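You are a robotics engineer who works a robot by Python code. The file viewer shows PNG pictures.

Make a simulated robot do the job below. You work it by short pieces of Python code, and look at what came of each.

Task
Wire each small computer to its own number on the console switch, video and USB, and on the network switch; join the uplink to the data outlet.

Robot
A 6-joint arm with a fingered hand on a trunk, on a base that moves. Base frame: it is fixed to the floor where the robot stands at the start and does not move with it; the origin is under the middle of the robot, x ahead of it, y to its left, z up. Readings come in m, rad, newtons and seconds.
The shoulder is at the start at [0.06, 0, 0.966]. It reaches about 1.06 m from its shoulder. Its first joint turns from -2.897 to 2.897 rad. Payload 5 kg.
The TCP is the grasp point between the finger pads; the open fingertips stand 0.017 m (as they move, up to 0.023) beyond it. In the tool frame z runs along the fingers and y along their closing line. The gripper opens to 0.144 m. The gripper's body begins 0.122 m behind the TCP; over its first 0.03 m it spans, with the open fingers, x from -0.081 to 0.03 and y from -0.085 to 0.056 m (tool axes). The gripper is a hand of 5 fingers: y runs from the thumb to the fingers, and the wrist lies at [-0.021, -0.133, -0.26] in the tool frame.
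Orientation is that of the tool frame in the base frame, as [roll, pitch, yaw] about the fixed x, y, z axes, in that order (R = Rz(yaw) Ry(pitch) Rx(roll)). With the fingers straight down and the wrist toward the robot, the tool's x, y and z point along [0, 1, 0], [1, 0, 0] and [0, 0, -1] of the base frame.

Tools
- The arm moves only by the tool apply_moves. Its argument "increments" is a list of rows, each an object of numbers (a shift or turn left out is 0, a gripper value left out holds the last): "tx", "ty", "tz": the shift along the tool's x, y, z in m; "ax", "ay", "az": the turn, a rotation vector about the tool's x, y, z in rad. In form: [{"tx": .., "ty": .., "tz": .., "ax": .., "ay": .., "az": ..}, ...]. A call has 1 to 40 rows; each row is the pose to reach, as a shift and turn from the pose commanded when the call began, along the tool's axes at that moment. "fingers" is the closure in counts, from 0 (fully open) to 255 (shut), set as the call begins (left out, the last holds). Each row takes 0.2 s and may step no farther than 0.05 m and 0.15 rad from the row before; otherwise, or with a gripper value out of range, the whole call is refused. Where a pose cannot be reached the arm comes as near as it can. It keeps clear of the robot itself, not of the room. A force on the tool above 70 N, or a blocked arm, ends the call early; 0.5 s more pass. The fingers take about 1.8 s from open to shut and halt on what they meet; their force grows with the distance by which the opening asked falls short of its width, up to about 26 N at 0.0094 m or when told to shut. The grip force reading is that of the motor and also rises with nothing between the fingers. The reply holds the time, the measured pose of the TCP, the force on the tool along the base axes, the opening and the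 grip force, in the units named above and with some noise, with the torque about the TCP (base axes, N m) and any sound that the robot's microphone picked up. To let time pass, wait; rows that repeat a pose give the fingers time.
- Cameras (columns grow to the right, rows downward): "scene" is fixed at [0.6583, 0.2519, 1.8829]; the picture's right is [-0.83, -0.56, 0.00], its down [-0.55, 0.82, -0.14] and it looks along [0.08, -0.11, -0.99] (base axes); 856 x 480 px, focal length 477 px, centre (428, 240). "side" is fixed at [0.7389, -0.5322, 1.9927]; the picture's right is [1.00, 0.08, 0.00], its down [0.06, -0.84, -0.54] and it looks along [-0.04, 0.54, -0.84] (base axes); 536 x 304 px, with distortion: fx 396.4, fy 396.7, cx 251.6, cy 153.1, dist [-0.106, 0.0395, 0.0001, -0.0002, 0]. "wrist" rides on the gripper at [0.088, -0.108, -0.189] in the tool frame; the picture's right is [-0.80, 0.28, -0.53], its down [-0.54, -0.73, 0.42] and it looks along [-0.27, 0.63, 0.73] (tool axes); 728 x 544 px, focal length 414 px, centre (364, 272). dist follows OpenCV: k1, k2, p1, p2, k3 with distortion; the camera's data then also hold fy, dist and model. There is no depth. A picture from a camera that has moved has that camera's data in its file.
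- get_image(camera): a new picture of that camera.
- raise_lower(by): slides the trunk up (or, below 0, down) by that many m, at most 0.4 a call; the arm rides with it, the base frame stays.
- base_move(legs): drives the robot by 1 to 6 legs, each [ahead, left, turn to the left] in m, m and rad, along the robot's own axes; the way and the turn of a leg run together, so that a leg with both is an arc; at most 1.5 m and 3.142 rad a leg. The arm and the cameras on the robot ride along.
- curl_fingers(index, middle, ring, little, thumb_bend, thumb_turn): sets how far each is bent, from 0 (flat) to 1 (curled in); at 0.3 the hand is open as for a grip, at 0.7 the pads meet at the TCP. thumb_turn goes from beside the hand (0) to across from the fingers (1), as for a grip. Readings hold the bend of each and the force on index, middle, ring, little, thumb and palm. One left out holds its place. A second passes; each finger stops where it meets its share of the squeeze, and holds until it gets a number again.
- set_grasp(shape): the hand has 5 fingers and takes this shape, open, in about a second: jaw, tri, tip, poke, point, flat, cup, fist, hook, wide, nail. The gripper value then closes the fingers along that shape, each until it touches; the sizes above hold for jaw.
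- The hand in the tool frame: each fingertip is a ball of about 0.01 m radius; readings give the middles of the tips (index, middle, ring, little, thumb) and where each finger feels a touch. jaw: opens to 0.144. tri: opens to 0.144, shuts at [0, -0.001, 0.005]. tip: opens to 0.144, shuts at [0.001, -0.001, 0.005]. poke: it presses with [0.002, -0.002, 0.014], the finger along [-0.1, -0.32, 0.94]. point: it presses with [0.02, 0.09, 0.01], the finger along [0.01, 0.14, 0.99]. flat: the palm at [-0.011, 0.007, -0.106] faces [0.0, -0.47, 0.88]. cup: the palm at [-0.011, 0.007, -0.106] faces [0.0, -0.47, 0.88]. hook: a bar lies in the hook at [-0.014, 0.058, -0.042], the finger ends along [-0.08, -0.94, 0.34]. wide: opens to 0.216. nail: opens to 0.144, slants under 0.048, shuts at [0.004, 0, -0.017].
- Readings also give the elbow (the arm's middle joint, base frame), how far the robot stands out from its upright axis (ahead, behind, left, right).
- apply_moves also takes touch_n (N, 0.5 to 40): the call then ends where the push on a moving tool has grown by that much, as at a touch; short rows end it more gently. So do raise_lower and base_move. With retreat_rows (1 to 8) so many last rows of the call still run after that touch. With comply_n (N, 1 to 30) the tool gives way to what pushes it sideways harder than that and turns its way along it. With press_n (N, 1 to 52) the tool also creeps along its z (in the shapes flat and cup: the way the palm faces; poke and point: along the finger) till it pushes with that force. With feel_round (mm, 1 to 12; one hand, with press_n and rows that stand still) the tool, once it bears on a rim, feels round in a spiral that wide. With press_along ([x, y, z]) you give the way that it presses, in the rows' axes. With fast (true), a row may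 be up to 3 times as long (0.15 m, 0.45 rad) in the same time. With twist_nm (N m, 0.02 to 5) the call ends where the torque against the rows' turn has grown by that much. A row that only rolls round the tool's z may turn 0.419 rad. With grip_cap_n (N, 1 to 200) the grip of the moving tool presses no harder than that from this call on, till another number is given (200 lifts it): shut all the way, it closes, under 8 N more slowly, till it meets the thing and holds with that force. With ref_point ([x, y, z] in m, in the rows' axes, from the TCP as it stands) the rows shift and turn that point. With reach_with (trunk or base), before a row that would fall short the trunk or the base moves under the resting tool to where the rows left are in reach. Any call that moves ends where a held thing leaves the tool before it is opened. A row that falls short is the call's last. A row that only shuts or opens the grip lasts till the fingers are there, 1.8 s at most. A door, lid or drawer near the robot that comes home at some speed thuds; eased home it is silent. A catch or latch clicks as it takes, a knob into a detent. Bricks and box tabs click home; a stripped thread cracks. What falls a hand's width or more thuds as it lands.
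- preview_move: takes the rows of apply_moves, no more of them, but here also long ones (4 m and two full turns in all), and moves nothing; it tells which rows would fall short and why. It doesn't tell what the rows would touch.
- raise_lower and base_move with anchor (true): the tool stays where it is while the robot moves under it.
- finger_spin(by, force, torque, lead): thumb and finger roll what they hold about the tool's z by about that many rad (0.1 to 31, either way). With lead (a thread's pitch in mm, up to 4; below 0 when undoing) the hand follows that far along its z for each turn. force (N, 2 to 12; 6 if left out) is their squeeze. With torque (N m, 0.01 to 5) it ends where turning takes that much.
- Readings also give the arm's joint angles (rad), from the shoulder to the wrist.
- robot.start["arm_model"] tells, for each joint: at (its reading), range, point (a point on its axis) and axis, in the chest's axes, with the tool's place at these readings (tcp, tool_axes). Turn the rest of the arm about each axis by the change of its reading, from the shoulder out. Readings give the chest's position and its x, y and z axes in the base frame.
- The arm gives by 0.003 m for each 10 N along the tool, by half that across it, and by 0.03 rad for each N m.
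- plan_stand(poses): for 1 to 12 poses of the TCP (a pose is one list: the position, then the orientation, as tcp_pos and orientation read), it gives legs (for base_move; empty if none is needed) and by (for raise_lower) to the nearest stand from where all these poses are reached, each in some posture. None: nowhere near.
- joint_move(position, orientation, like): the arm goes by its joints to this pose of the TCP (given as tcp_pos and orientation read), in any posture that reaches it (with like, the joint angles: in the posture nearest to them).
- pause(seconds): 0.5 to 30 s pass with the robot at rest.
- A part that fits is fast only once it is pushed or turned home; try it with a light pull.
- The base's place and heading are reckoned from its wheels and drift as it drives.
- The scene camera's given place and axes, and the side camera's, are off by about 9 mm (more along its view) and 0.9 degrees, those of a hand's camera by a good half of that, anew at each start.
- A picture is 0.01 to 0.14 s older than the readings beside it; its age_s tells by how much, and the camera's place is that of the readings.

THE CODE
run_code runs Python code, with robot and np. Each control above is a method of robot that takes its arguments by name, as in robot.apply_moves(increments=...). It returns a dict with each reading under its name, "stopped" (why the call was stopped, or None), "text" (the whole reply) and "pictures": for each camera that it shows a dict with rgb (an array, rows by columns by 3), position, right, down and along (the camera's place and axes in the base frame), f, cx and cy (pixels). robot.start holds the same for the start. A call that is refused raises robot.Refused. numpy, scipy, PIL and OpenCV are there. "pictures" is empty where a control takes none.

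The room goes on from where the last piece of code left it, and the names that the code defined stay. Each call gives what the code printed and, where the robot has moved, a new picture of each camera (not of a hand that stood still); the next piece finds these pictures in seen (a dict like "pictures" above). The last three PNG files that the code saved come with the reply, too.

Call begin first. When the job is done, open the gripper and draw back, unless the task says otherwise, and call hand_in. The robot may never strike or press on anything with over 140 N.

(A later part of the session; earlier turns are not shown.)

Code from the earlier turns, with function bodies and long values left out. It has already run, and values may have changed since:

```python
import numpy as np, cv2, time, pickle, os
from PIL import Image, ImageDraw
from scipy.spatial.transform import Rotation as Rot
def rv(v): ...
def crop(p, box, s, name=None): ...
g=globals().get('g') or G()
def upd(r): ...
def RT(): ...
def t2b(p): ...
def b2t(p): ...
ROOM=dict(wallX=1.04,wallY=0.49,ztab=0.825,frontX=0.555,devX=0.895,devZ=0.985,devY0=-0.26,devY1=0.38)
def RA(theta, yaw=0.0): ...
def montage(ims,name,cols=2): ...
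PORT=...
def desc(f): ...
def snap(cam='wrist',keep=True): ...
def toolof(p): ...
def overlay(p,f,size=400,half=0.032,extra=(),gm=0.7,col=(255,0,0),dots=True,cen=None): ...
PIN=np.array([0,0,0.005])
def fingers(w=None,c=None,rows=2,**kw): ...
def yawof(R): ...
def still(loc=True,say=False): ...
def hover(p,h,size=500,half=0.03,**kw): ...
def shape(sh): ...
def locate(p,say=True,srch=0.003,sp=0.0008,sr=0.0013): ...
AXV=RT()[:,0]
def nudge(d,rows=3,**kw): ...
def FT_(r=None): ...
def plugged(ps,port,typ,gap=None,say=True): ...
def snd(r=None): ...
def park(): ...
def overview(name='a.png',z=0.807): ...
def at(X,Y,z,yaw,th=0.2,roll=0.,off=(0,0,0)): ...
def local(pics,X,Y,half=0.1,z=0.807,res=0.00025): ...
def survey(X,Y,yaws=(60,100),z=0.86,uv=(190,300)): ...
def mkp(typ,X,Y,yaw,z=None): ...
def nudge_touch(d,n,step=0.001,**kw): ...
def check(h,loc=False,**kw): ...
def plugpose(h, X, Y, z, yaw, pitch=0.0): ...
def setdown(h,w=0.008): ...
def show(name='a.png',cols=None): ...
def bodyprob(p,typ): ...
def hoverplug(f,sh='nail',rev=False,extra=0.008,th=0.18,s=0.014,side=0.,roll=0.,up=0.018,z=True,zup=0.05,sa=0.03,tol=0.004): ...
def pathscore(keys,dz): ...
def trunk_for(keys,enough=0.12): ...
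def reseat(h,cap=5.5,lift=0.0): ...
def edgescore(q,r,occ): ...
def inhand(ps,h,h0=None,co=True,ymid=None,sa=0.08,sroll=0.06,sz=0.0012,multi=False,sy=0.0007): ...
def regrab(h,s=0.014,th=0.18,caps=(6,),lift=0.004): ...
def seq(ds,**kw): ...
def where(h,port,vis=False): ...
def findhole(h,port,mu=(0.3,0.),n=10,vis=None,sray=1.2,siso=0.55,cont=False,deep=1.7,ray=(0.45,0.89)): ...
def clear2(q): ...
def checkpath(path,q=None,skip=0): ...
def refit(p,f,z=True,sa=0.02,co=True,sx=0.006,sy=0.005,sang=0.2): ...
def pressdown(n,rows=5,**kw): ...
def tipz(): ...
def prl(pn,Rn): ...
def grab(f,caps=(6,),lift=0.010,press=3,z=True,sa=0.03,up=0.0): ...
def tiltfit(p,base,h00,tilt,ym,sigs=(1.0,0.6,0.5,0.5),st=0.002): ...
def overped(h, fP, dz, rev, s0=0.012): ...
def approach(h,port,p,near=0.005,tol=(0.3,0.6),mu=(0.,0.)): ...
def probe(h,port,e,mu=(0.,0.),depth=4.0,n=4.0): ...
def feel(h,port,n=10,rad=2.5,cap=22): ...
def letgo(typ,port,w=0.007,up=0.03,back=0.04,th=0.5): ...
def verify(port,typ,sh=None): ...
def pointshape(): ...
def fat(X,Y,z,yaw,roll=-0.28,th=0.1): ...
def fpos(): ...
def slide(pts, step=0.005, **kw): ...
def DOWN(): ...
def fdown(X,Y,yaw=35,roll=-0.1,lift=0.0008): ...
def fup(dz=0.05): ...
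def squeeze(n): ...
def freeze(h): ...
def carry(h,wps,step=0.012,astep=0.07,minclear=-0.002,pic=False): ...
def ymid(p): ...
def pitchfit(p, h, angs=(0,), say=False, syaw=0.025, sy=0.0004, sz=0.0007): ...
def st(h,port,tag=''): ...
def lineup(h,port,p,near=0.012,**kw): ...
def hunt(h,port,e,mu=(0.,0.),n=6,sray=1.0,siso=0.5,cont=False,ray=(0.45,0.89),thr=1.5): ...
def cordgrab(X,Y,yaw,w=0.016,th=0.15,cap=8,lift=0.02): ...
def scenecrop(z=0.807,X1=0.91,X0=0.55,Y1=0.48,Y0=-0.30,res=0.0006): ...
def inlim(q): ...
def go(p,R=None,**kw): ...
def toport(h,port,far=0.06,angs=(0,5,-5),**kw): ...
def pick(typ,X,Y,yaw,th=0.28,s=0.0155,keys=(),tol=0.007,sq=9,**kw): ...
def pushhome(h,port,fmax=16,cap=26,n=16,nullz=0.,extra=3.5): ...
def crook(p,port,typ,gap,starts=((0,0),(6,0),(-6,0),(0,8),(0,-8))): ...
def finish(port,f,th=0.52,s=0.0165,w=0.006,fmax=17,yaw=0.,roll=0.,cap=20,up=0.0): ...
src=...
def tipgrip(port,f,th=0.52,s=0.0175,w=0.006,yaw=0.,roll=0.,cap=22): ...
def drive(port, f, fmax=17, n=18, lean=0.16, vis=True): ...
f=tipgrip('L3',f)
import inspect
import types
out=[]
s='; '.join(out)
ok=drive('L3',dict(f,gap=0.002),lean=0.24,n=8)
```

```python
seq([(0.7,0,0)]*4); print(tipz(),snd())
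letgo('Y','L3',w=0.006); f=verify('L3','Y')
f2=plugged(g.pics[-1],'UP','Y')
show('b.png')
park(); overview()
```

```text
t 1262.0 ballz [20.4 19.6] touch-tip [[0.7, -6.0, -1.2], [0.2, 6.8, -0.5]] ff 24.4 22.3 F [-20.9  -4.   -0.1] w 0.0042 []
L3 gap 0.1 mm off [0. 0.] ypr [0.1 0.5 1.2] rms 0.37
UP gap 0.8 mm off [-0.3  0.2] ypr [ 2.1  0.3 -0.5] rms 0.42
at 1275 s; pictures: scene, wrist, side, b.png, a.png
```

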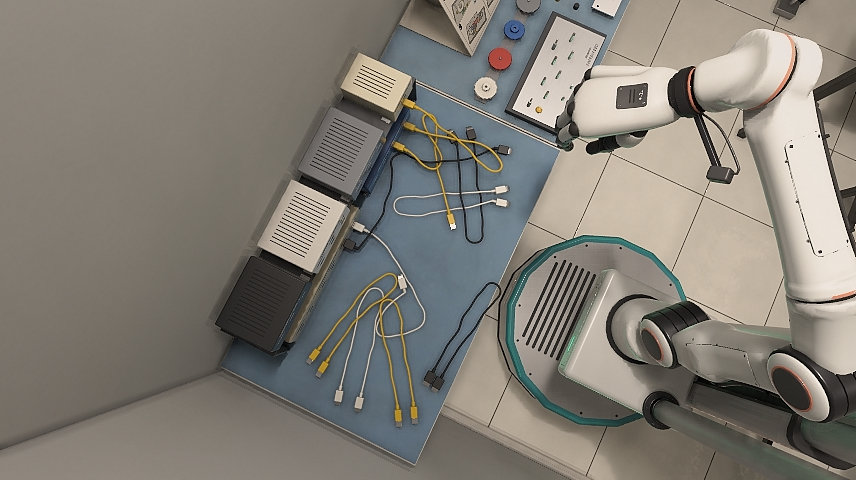

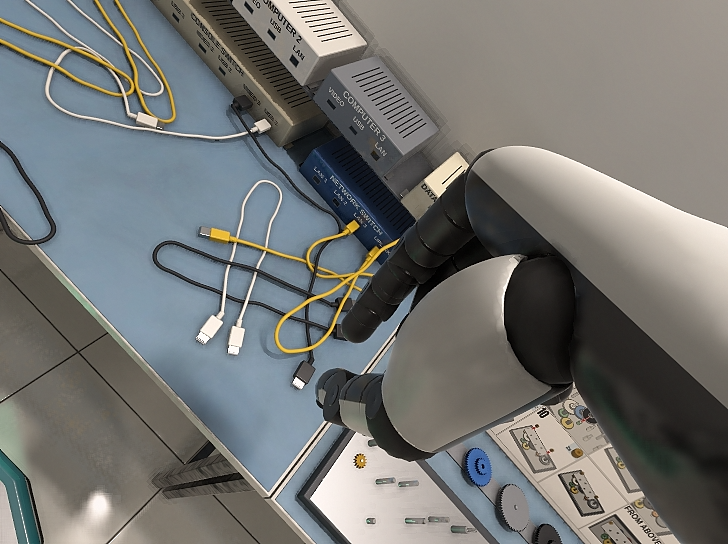

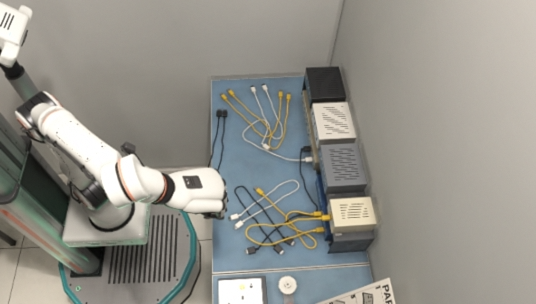

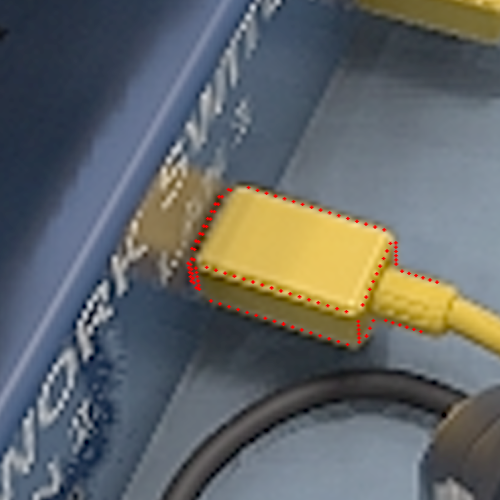

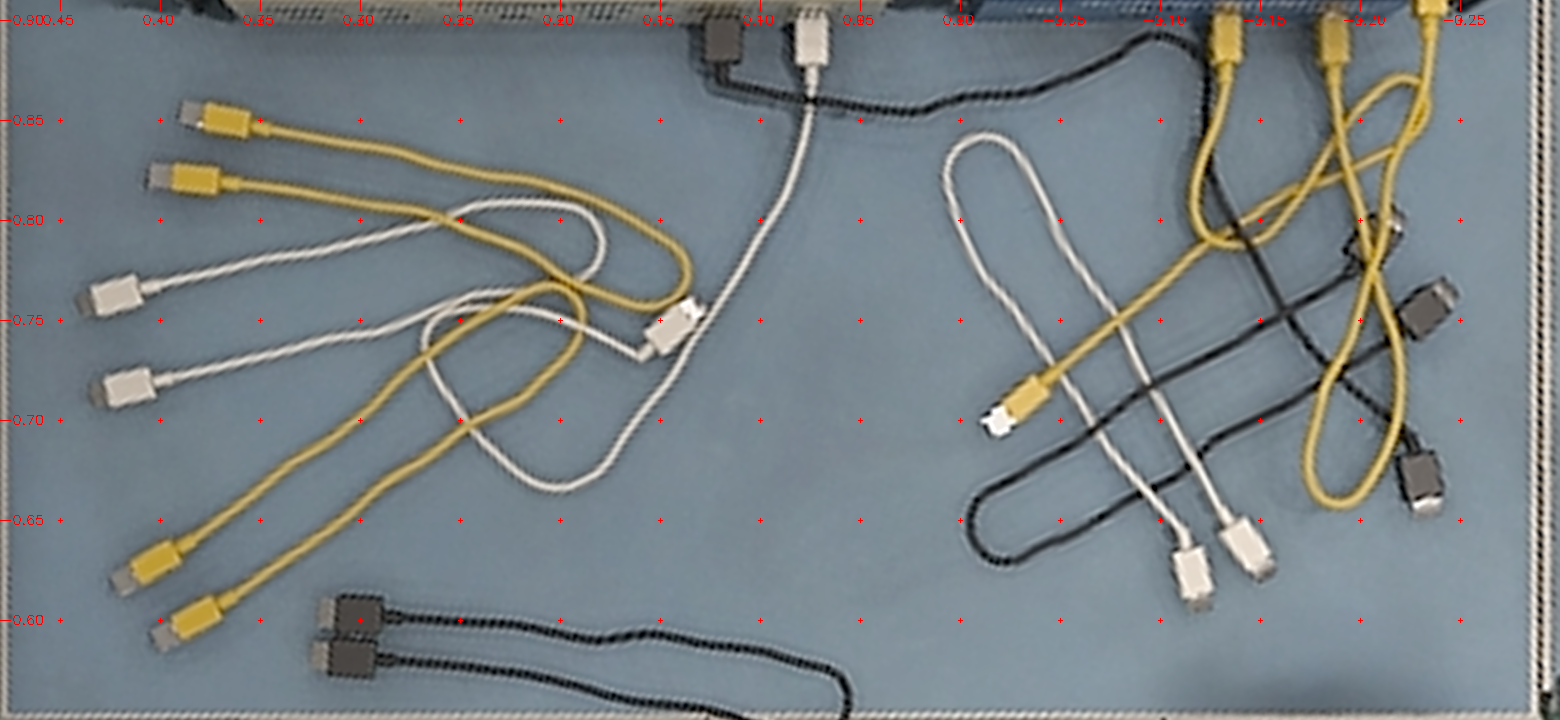

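```python
shape('nail'); fingers(0.016,grip_cap_n=200)
print(trunk_for([at(0.66,0.36,0.87,126,0.15),at(0.66,0.36,0.81,126,0.15),at(0.72,0.1,0.85,60,0.15)]))
ps=survey(0.745,0.21,yaws=(70,),z=0.89)
im=local(ps,0.745,0.21,half=0.11)
print(type(im))
```

```text
trunk 0.09 [(np.float64(0.09), 0.82), (np.float64(0.09), 0.87), (np.float64(0.08), 0.92), (np.float64(0.03), 0.97), (np.float64(-0.12), 1.03), (np.float64(-0.55), 1.1)]
0.0944837158741289
<class 'numpy.ndarray'>
at 1284 s; pictures: scene, wrist, side
```

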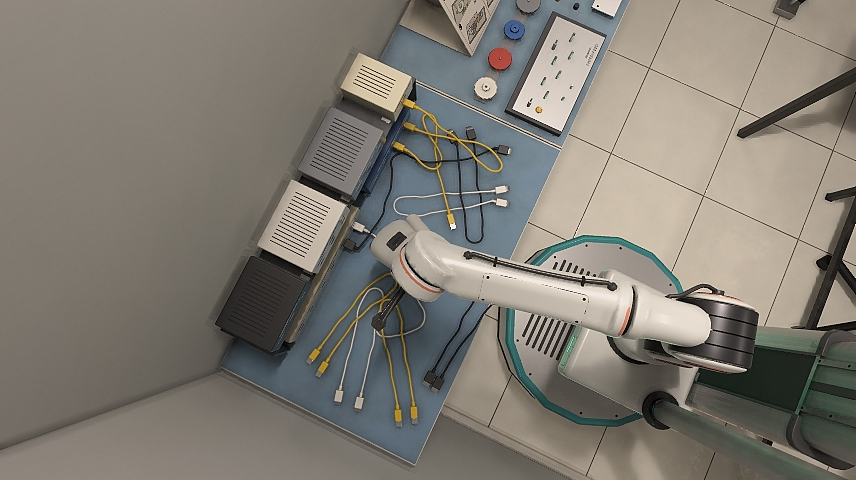

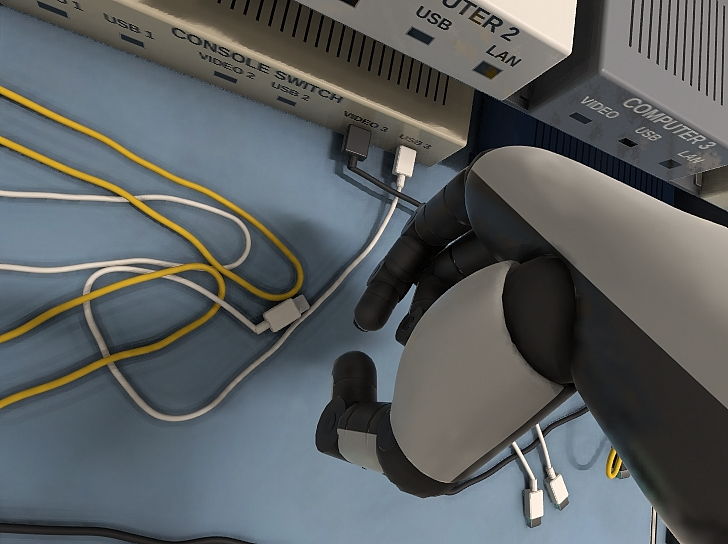

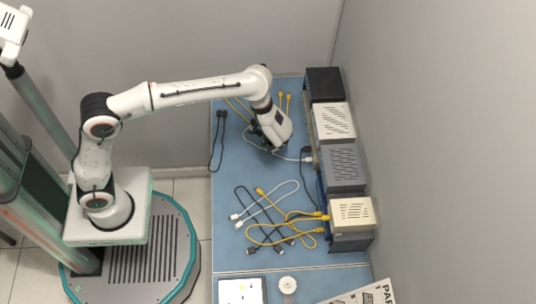

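```python
montage([crop(ps[0],(50,190,330,440),4)],'a.png',1)
```

```text
at 1284 s; pictures: a.png
```

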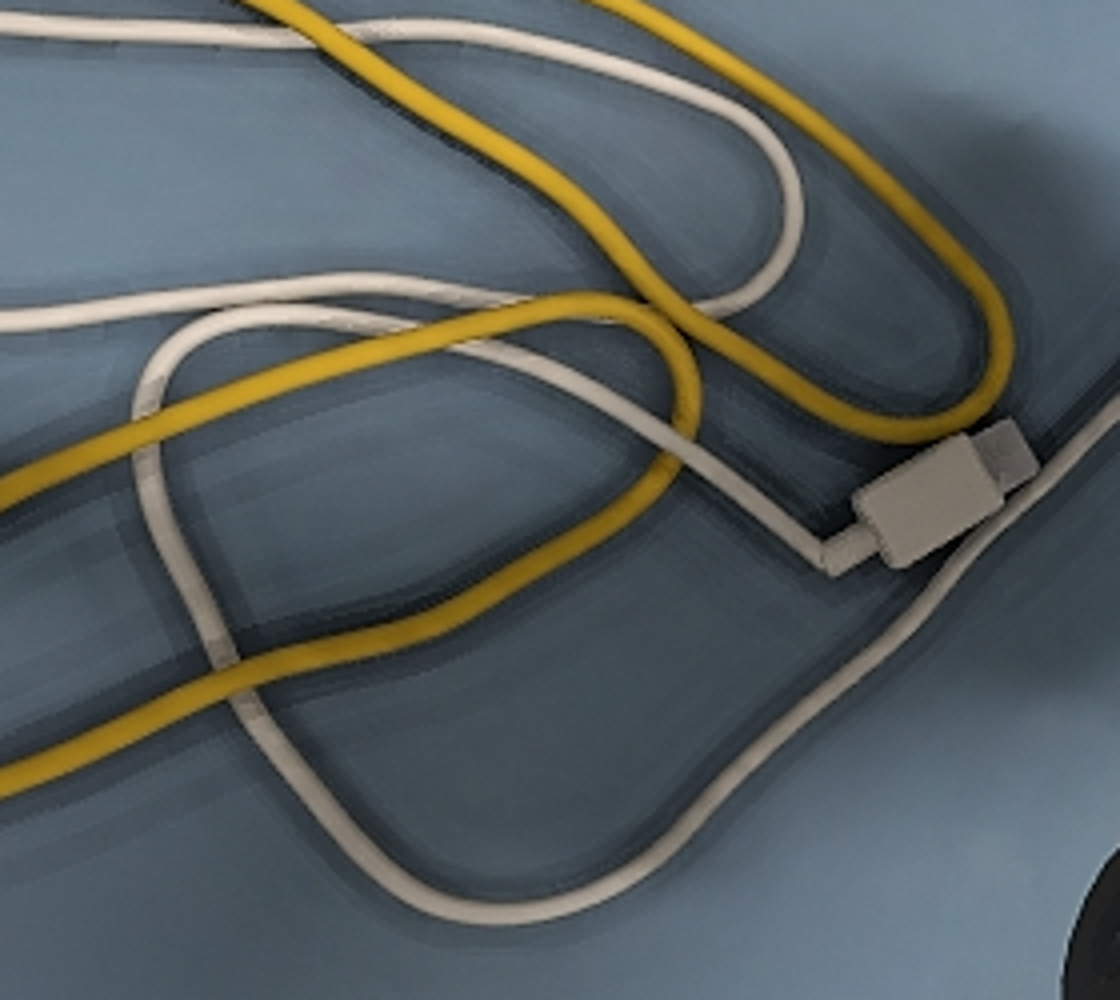

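```python
g.ims=[]
cordgrab(0.6565,0.3645,126,lift=0.008)
show()
```

```text
down t 1292.8 ballz [ 9.4 10.7] touch-tip [[-1.8, 0.9, 9.7], [-5.8, 7.8, 11.3]] ff 0.8 1.5 F [-0.3  0.6  2.6] w 0.016
shut t 1294.4 ballz [ 9.  10.1] touch-tip [[-0.9, -0.5, 9.3], [-6.1, 9.0, 10.3]] ff 2.7 0.8 F [0.7 0.2 3.5] w 0.0
up t 1295.8 ballz [13.6 14.7] touch-tip [None, None] ff 0.0 0.0 F [-0.4 -1.2  0.3] w 0.0
at 1296 s; pictures: scene, wrist, side, a.png
```

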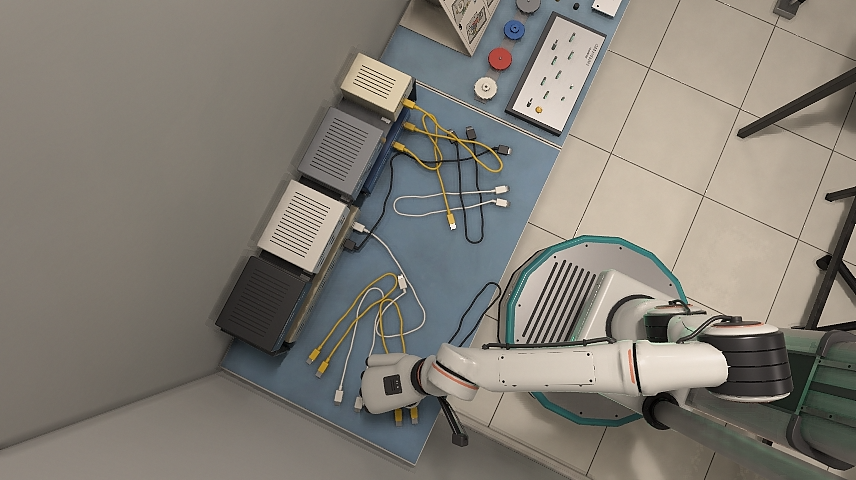

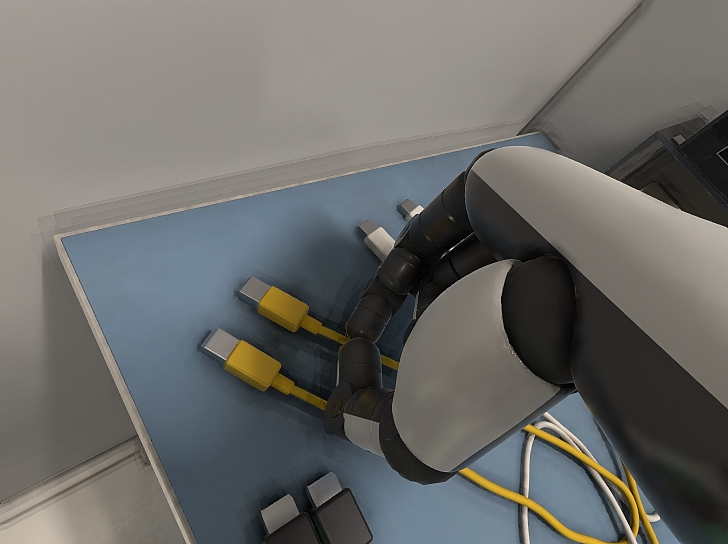

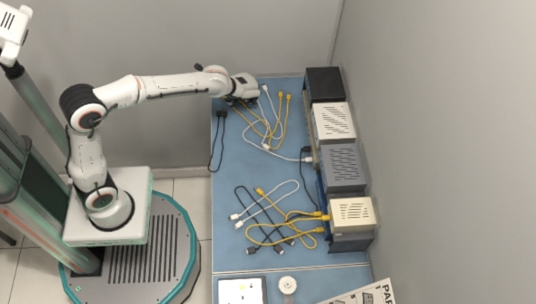

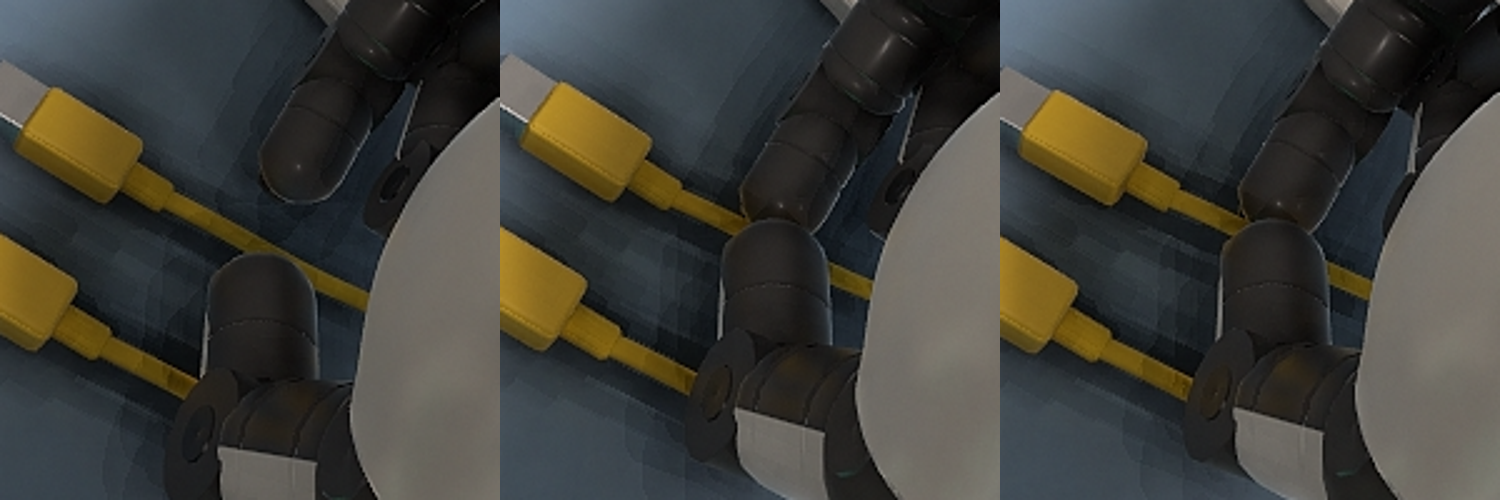

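```python
g.ims=[]
go(g.p+RT()@[0.003,-0.004,0.022],step=0.004,minclear=-0.02,say=False); print(tipz()); g.ims.append(crop(snap(keep=False),(170,200,450,480),1.8))
for k in range(2):
    go(g.p+RT()@[0.022,-0.028,0],step=0.005,minclear=-0.02,say=False); print(tipz()); g.ims.append(crop(snap(keep=False),(170,200,450,480),1.8))
show()
```

```text
t 1297.5 ballz [35.3 36.4] touch-tip [None, None] ff 0.0 0.0 F [-0.2  0.3 -1.2] w 0.0
t 1299.5 ballz [37.2 38.3] touch-tip [None, None] ff 0.0 0.0 F [-0.2 -0.2  0. ] w 0.0
t 1301.6 ballz [37.3 38.4] touch-tip [None, None] ff 0.0 0.2 F [0.8 0.1 0.6] w 0.0
at 1302 s; pictures: scene, wrist, side, a.png
```

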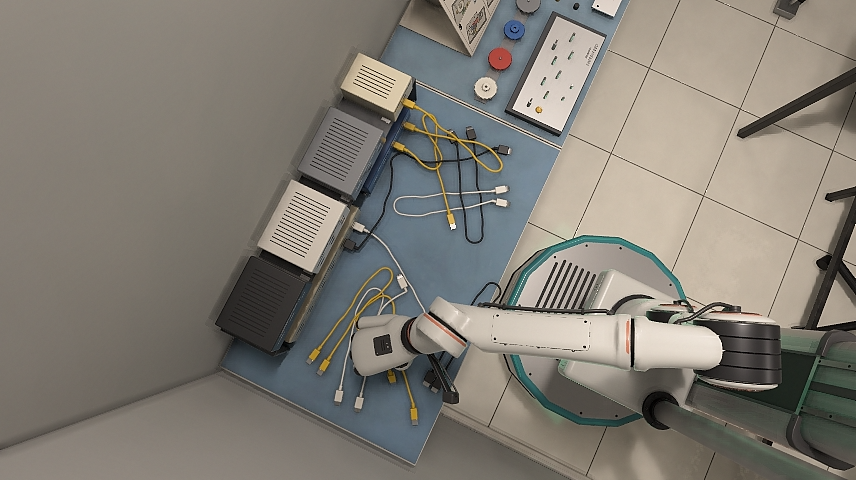

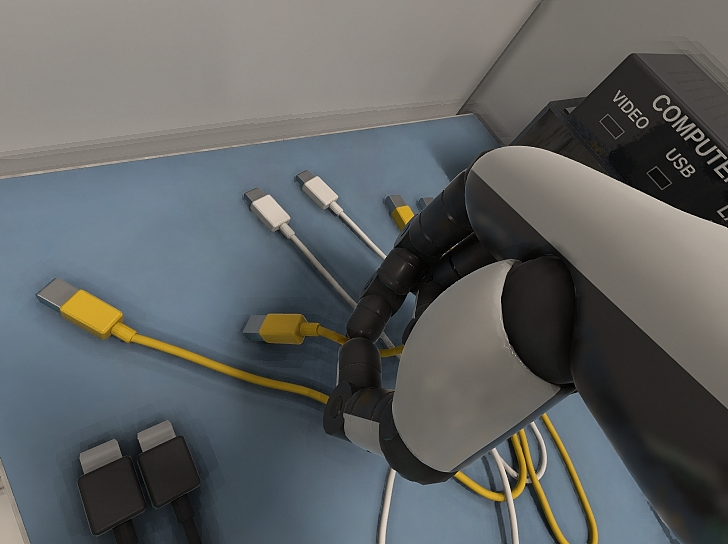

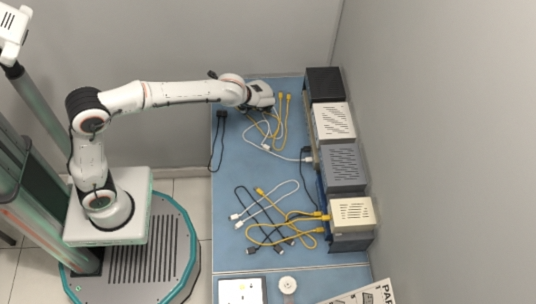

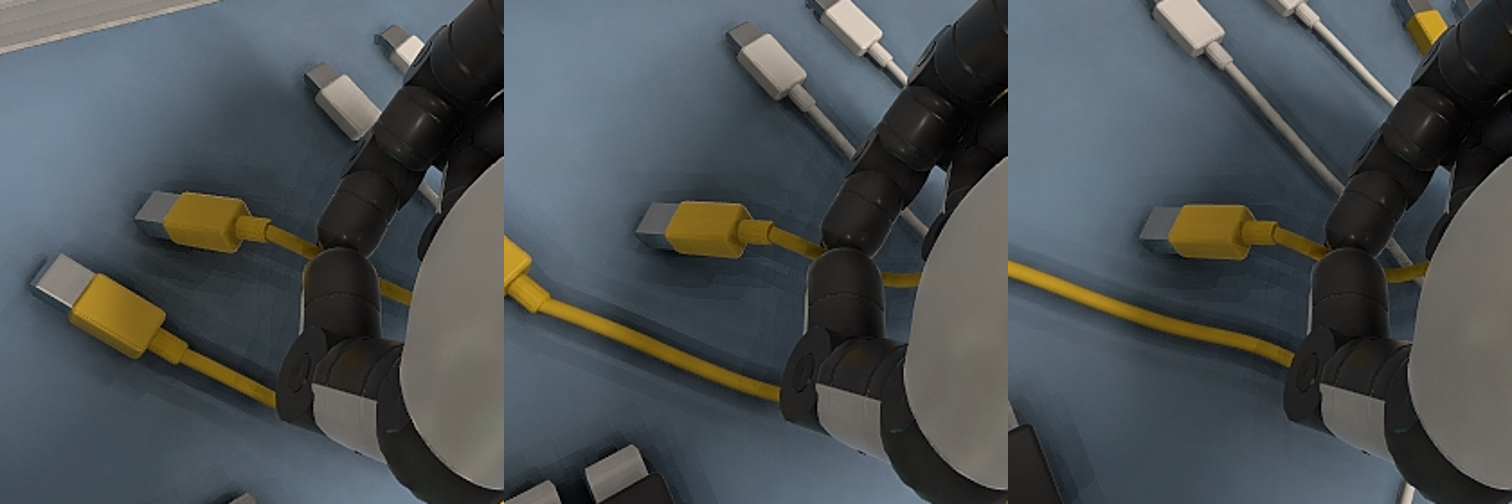

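```python
def cordlay(d=(0,0),w=0.016):
    z=b2t(g.p+g.R@PIN)[2]; zt=ROOM['ztab']+g.pinh+0.004
    go(g.p+RT()@[d[0],d[1],zt-z],step=0.004,minclear=-0.02,say=False); nudge_touch([0,0,-0.005],2.5); print('laid',tipz())
    fingers(w,rows=3,grip_cap_n=200); g.ims.append(crop(snap(keep=False),(170,200,450,480),1.8))
    go(g.p+[0,0,0.04],step=0.006,minclear=-0.02,say=False); p=still(); g.lastp=p; return p
g.ims=[]
p=cordlay((0.006,-0.008))
c=b2t(g.p+g.R@PIN); print(c)
f=refit(p,mkp('Y',c[0]-0.06*0.588,c[1]+0.06*0.809,128),sx=0.012,sy=0.012,sang=0.4); print(desc(f)); g.ims.append(overlay(p,f,500,0.05)); show()
```

```text
laid t 1305.0 ballz [8.5 9.8] touch-tip [None, None] ff 0.0 0.1 F [-1.1 -0.9  1.4] w 0.0
[0.7097 0.2972 0.8521]
Y pos [0.676 0.341 0.806] yaw/pitch/roll [134.4  -0.9   0.1] n 1 rms 0.26 sd [0.12 0.14 0.29]
at 1309 s; pictures: scene, wrist, side, a.png
```

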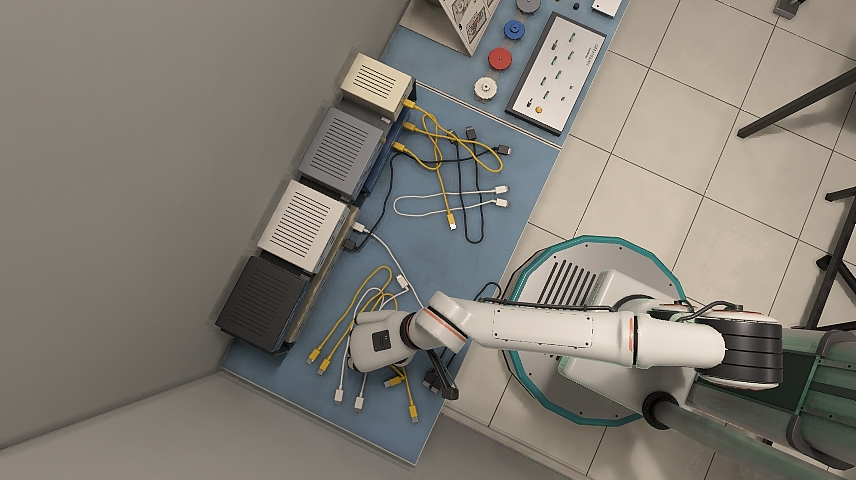

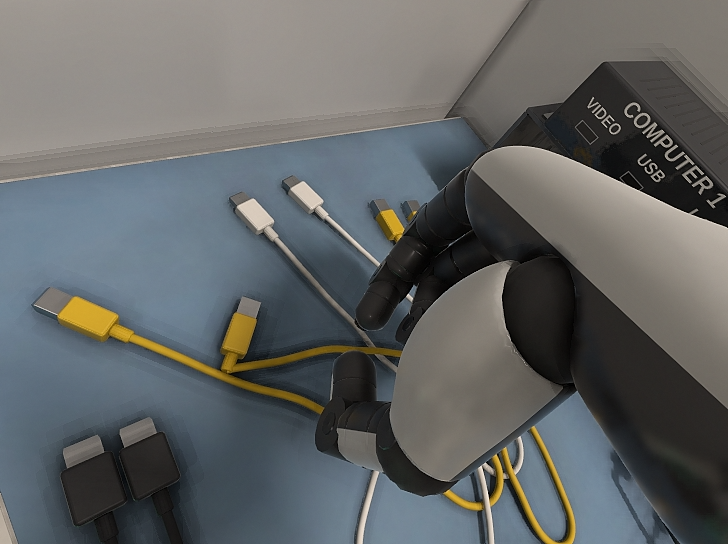

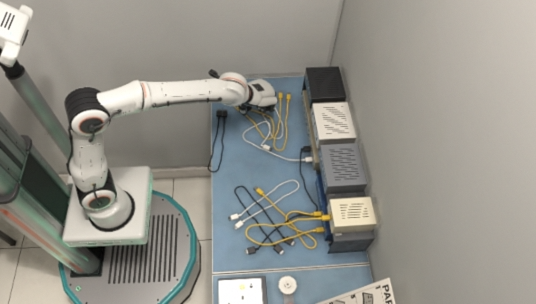

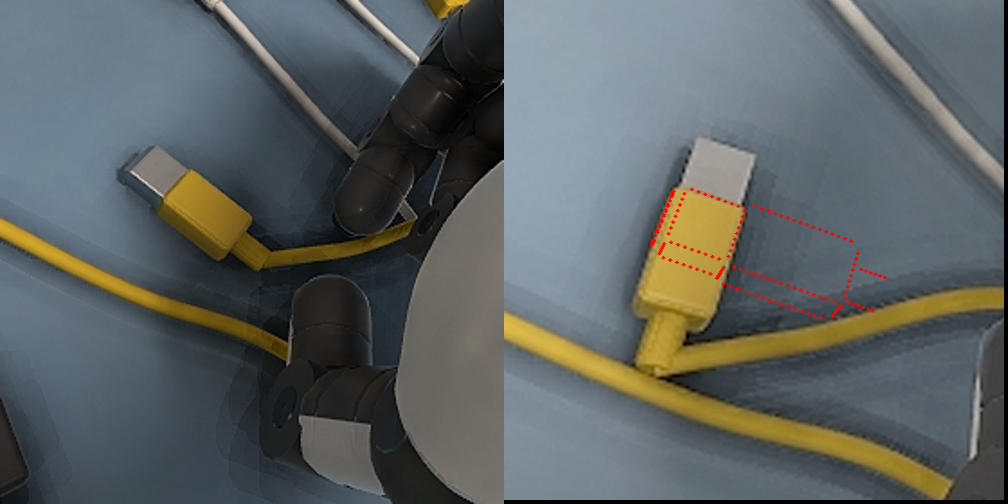

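```python
def bp(p,uv,z=0.806):
    d=p['along']+p['right']*(uv[0]-p['cx'])/p['f']+p['down']*(uv[1]-p['cy'])/p['f']
    return b2t(p['position']+d*(z-p['position'][2])/d[2])
def frompix(p,typ,sh,tail,**kw):
    z=ROOM['ztab']+g.DIM[typ][2]*0.7; a,b=bp(p,sh,z),bp(p,tail,z); yaw=np.degrees(np.arctan2(*(a-b)[[1,0]]))
    f=refit(p,mkp(typ,a[0],a[1],yaw),**kw); print(desc(f),'moved %.4f %.2f'%f['moved']); g.ims.append(overlay(p,f,400,0.045)); return f
def xyyaw(f):
    c=b2t(f['pos']); return c[0],c[1],np.degrees(yawof(f['R']))
g.ims=[]
f=frompix(p,'Y',(245,316),(228,370)); print(xyyaw(f))
g.ims.append(local([p],0.67,0.33,half=0.1)); show()
```

```text
Y pos [0.6758 0.3498 0.8058] yaw/pitch/roll [47.  -0.3 -0.6] n 1 rms 0.28 sd [0.12 0.13 0.26] moved 0.0002 0.01
(np.float64(0.675790222404792), np.float64(0.34975986167872225), np.float64(47.046643145297125))
at 1309 s; pictures: a.png
```

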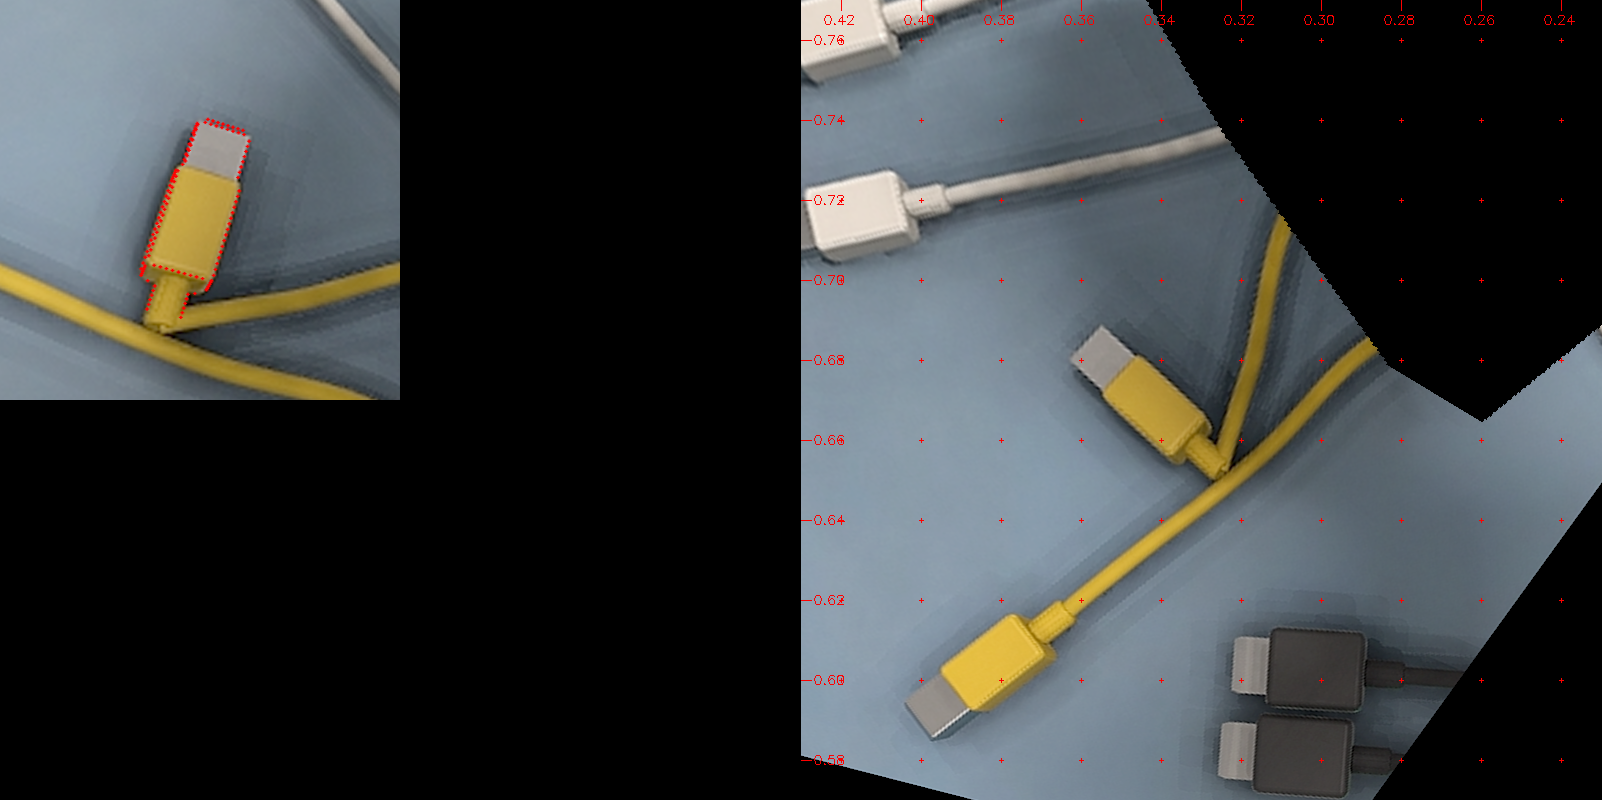

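```python
g.ims=[]
f=frompix(p,'Y',(66,306),(132,337)); X,Y,yw=xyyaw(f)
keys=[at(0.66,0.22,0.87,70,0.32),at(0.78,-0.05,0.86,0,0.32),at(0.88,-0.084,0.824,0,0.32)]
h=pick('Y',X,Y,yw,th=0.32,s=0.017,keys=keys,roll=-0.04)
show()
```

```text
Y pos [0.5972 0.3903 0.8059] yaw/pitch/roll [127.9  -0.6  -0.4] n 1 rms 0.19 sd [0.05 0.13 0.23] moved 0.0005 0.03
trunk 0.27
hover Y pos [0.5975 0.3913 0.8059] yaw/pitch/roll [127.5   0.3   0.1] n 1 rms 0.19 sd [0.16 0.14 0.28] moved 0.0011 0.01 edge 70 loc None w 0.0205
down t 1319.9 ballz [11.5 10.9] touch-tip [None, [-6.6, -2.7, 10.7]] ff 0.0 3.8 F [-1.1  0.3  2.7] w 0.0222 [0.0, 0.1, 0.1, 0.0, 3.8, 0.0]
height fix -0.0014
open  Y tilt 18.1 yaw -1.0 roll 3.1 pinch(mm) [-17.6  -1.6   5.8] tip [30.7 -2.4 -2.1] rms 0.15 sd [0.15 0.14 0.28 0.8  0.79 0.53]
shut  Y tilt 18.4 yaw -4.5 roll 2.0 pinch(mm) [-17.5  -1.    5.6] tip [30.4 -3.6 -2.2] rms 0.23 sd [0.16 0.22 0.32 1.05 0.87 0.57] 
 t 1322.6 ballz [ 9.3 10.3] touch-tip [[-0.6, -7.0, -0.1], [-0.3, 6.6, 3.4]] ff 8.2 10.4 F [ 0.  -0.6  2.3] w 0.0079
held  Y tilt 18.4 yaw -4.8 roll 0.9 pinch(mm) [-17.7  -1.7   5. ] tip [30.7 -4.4 -2.7] rms 0.21 sd [0.19 0.3  0.43 1.16 1.03 0.64] ff 5.0 5.0 w 0.0078
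t 1324.3 ballz [21.4 22.4] touch-tip [[-1.0, -7.4, -0.1], [0.3, 9.5, 2.5]] ff 5.0 5.0 F [-0.2 -0.3 -0.2] w 0.0078
cap 18.0 t 1325.1 ballz [21.4 22.6] touch-tip [[-1.3, -6.8, 0.7], [-0.2, 8.5, 1.3]] ff 7.9 8.0 F [-0.  -0.4  0. ] w 0.0076
held  Y tilt 19.4 yaw -3.5 roll 1.3 pinch(mm) [-17.7  -1.3   5.1] tip [30.6 -3.3 -2. ] rms 0.18 sd [0.18 0.26 0.38 1.15 1.07 0.62] ff 8.0 7.9 w 0.0075
at 1326 s; pictures: scene, wrist, side, a.png
```

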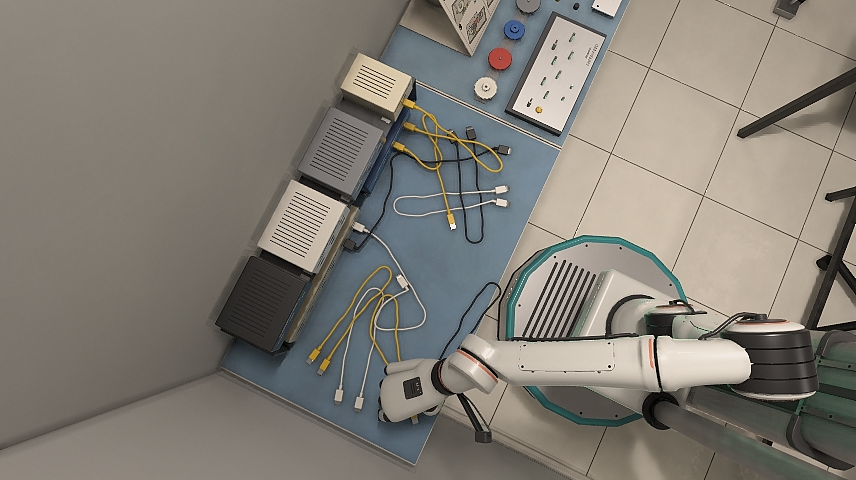

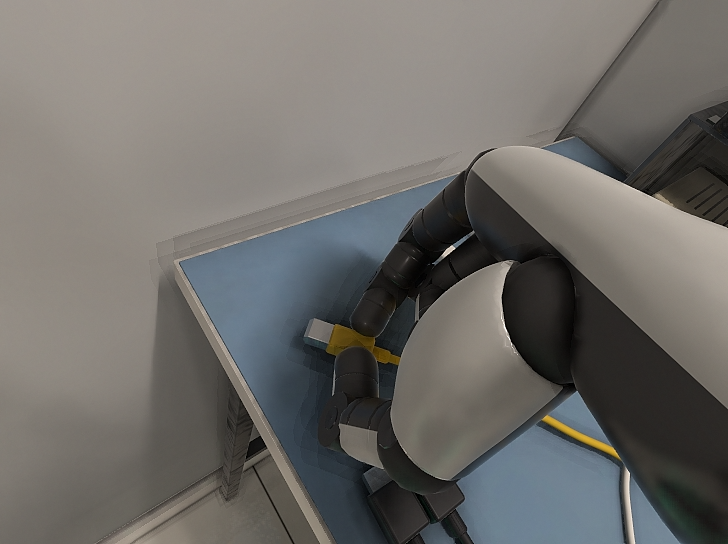

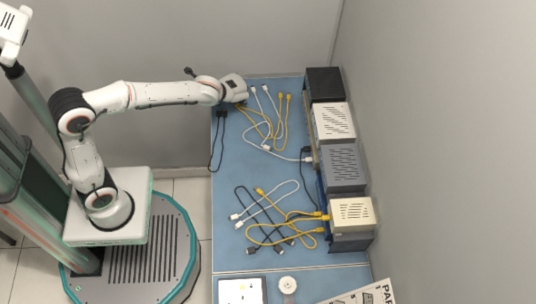

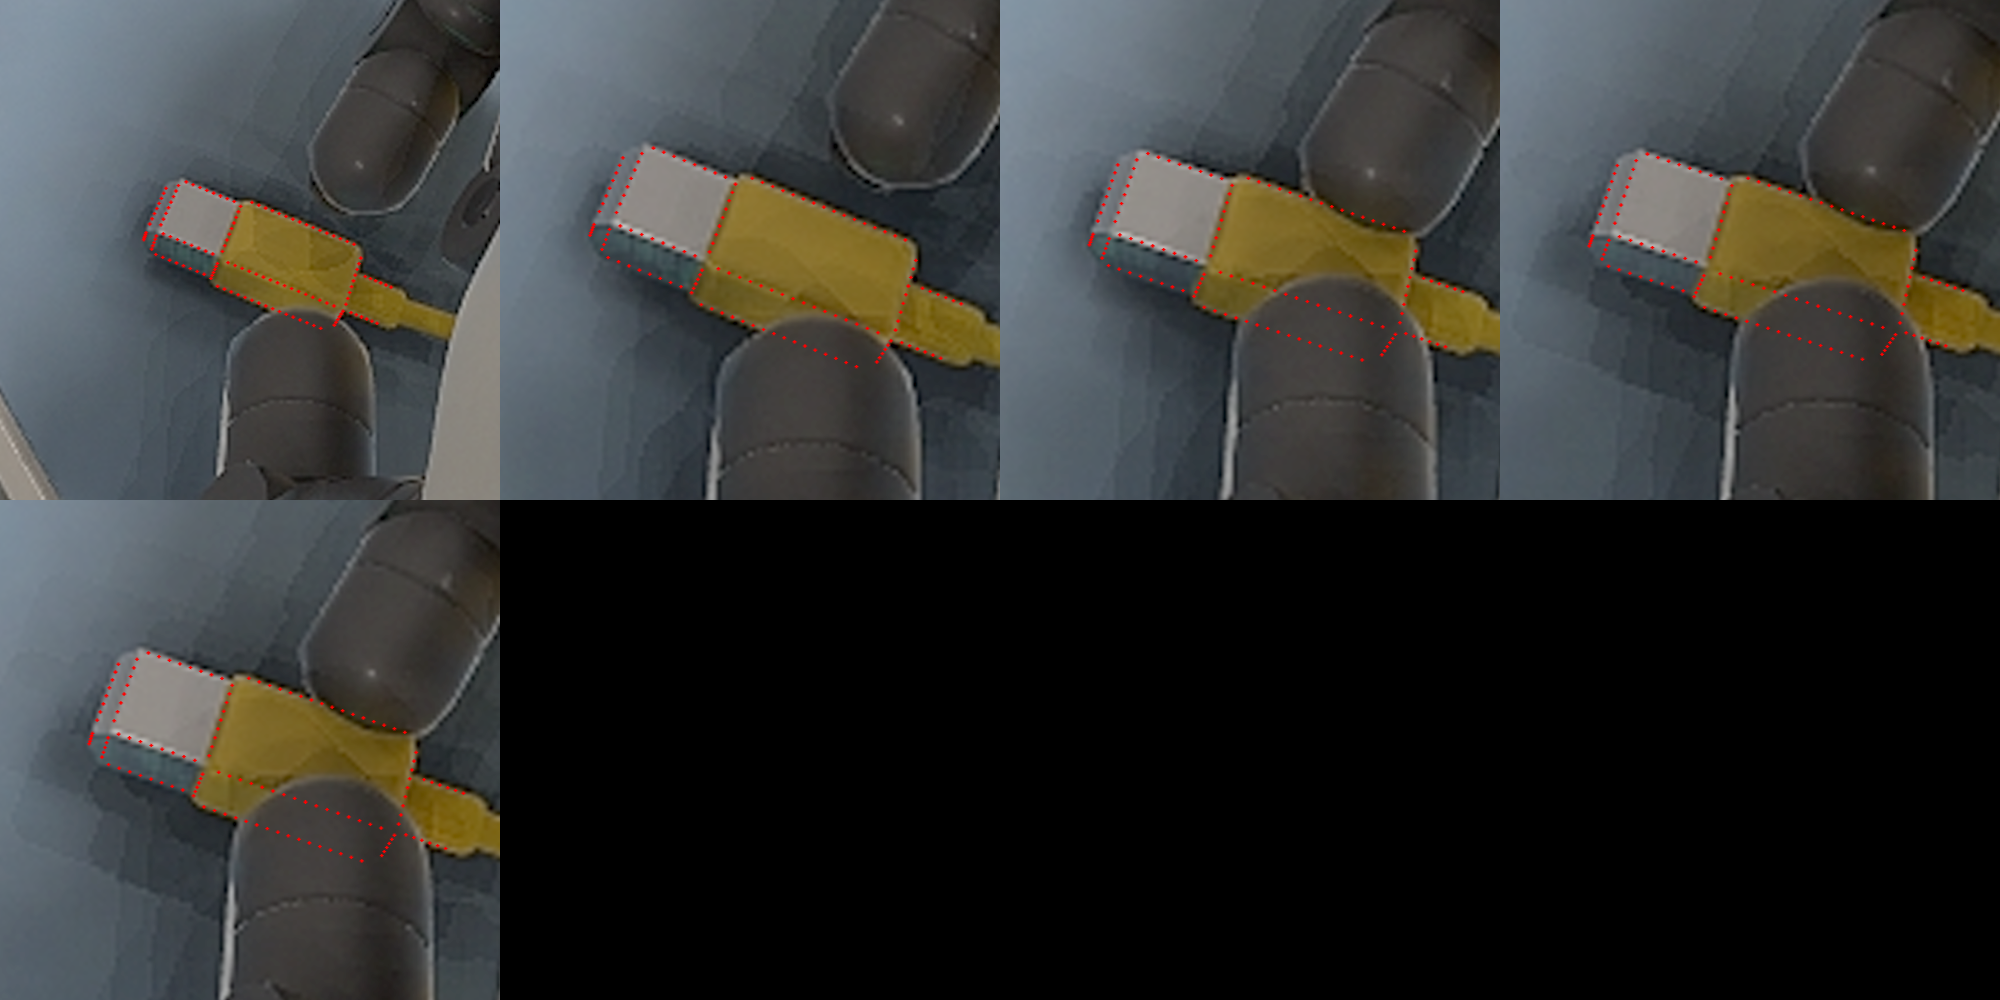

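```python
def show(name='a.png',cols=None,size=360,n=5):
    ims=[cv2.resize(np.asarray(i),(int(i.shape[1]*size/i.shape[0]),size),interpolation=cv2.INTER_AREA) for i in g.ims[-n:]]
    if ims: Image.fromarray(np.hstack(ims)).save(name)
    g.ims=[]
from PIL import Image
g.ims=[]
h=carry(h,[(0.60,0.385,0.85,120),(0.635,0.27,0.875,70),(0.68,0.13,0.88,25),(0.74,0.02,0.875,0),(0.80,-0.06,0.86,0)])
if not g.lost:
    h=toport(h,'L2',far=0.05)
show()
```

```text
(0.6, 0.385, 0.85, 120) t 1326.7 ballz [52.6 53.6] touch-tip [[-1.8, -6.2, 2.5], [-0.6, 7.2, 3.9]] ff 14.5 14.4 F [ 0.4  0.5 -0.4] w 0.0072
  (0.635, 0.27, 0.875, 70) t 1330.2 ballz [78.1 80.2] touch-tip [[0.7, -7.4, -0.4], [0.0, 7.9, 1.5]] ff 8.5 8.4 F [ 0.1 -0.5 -1. ] w 0.0069
  (0.68, 0.13, 0.88, 25) t 1333.1 ballz [82.1 84.7] touch-tip [[0.0, -6.8, -0.5], [0.3, 8.6, 2.5]] ff 8.2 8.3 F [ 0.1  0.1 -0.5] w 0.0074
  (0.74, 0.02, 0.875, 0) t 1335.7 ballz [76.7 79.3] touch-tip [[-0.3, -6.6, -0.2], [0.0, 8.6, 2.5]] ff 8.5 8.5 F [0.4 0.8 0.1] w 0.0074
  (0.8, -0.06, 0.86, 0) t 1337.9 ballz [63.6 66. ] touch-tip [[0.5, -7.4, 0.2], [-1.6, 8.1, 1.6]] ff 7.7 7.8 F [0.5 0.6 0.2] w 0.0075
  far  Y tilt 18.1 yaw -2.5 roll 2.1 pinch(mm) [-17.8  -1.4   5.7] tip [30.8 -2.9 -2.1] rms 0.34 sd [0 [-50.1   0.8  -1.1] [-0.7 -1.7  0.4] (14, 0.44, array([-0.1,  0.2, -1. ,  0.7,  0.3, -1. ]))
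at 1341 s; pictures: scene, wrist, side, a.png
```

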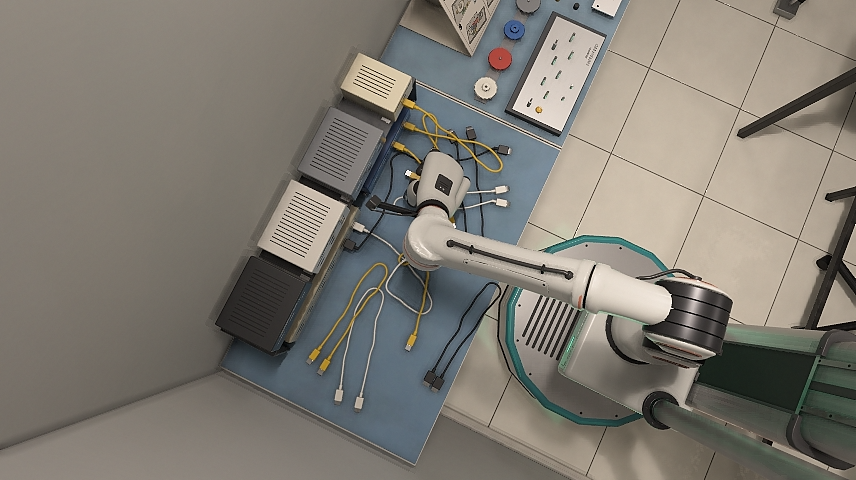

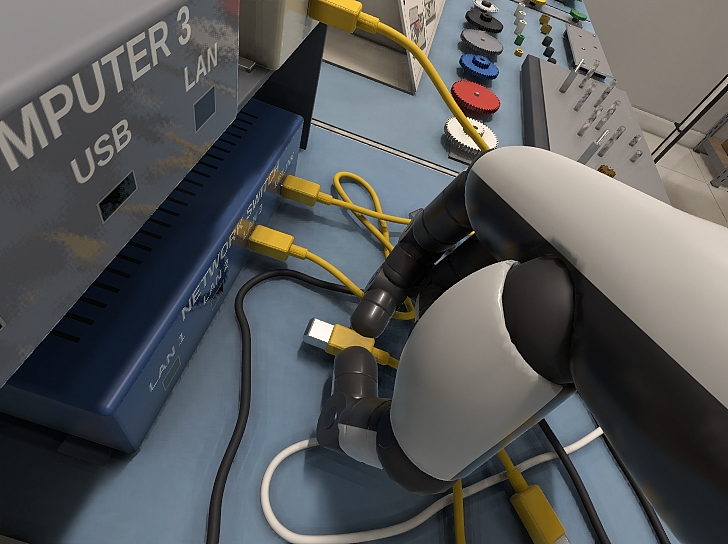

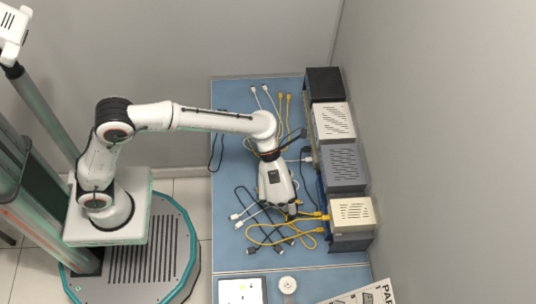

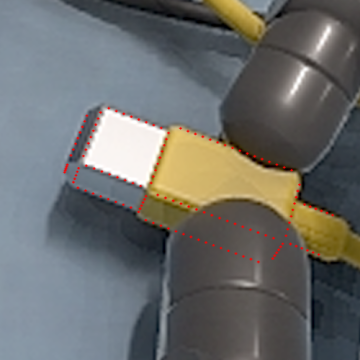

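```python
g.ims=[]
h=lineup(h,'L2',g.lastp,near=0.014,roll=-0.015); print(tipz())
e=approach(h,'L2',g.lastp,near=0.005); print(tipz())
ok,e=hunt(h,'L2',e,n=3); print(ok,tipz())
g.ims.append(hover(g.lastp,h,half=0.05)); show()
```

```text
line Y tilt 17.7 yaw -3.3 roll 4.2 pinch(mm) [-17.7  -1.6   5.7] tip [30.8 -3.8 -2.4] rms 0.31 sd [0 [-14.8   0.5   0.9] [ 0.4 -0.5  1.2] (14, 0.8, array([-0.7,  0.3,  0.4,  0.3, -1.2, -1. ]))
t 1343.1 ballz [23.5 25.4] touch-tip [[0.6, -8.0, -0.3], [-0.5, 7.8, 3.3]] ff 7.6 7.9 F [-0.6  0.3  0.3] w 0.0068
  near [-5.5  0.7 -0.3] [0.4 0.3 0.1] (12, 0.11, array([-0.4, -0.2,  0.4,  0.1,  0. , -0.6]))
  near [-4.4 -0.2 -0. ] [0.4 0.3 0.1] (12, 0.17, array([ 0.3, -0. ,  0.6, -0.3, -0.1,  0.2]))
t 1348.4 ballz [22.7 24.1] touch-tip [[1.1, -7.5, 1.3], [-1.0, 8.3, 2.9]] ff 7.4 7.6 F [ 0.4  0.4 -0.2] w 0.0069
  try (-0.0,-0.0) stop [ 2.5 -0.2  1.6] F [-2.2  0.6  0.1] Ty -0.09 ff 15.4 w 0.0063 
True t 1352.1 ballz [24.8 26. ] touch-tip [[-4.5, -8.6, 2.2], [-3.3, 7.5, 6.7]] ff 15.4 16.0 F [-2.2  0.6  0.1] w 0.0063
at 1352 s; pictures: scene, wrist, side, a.png
```

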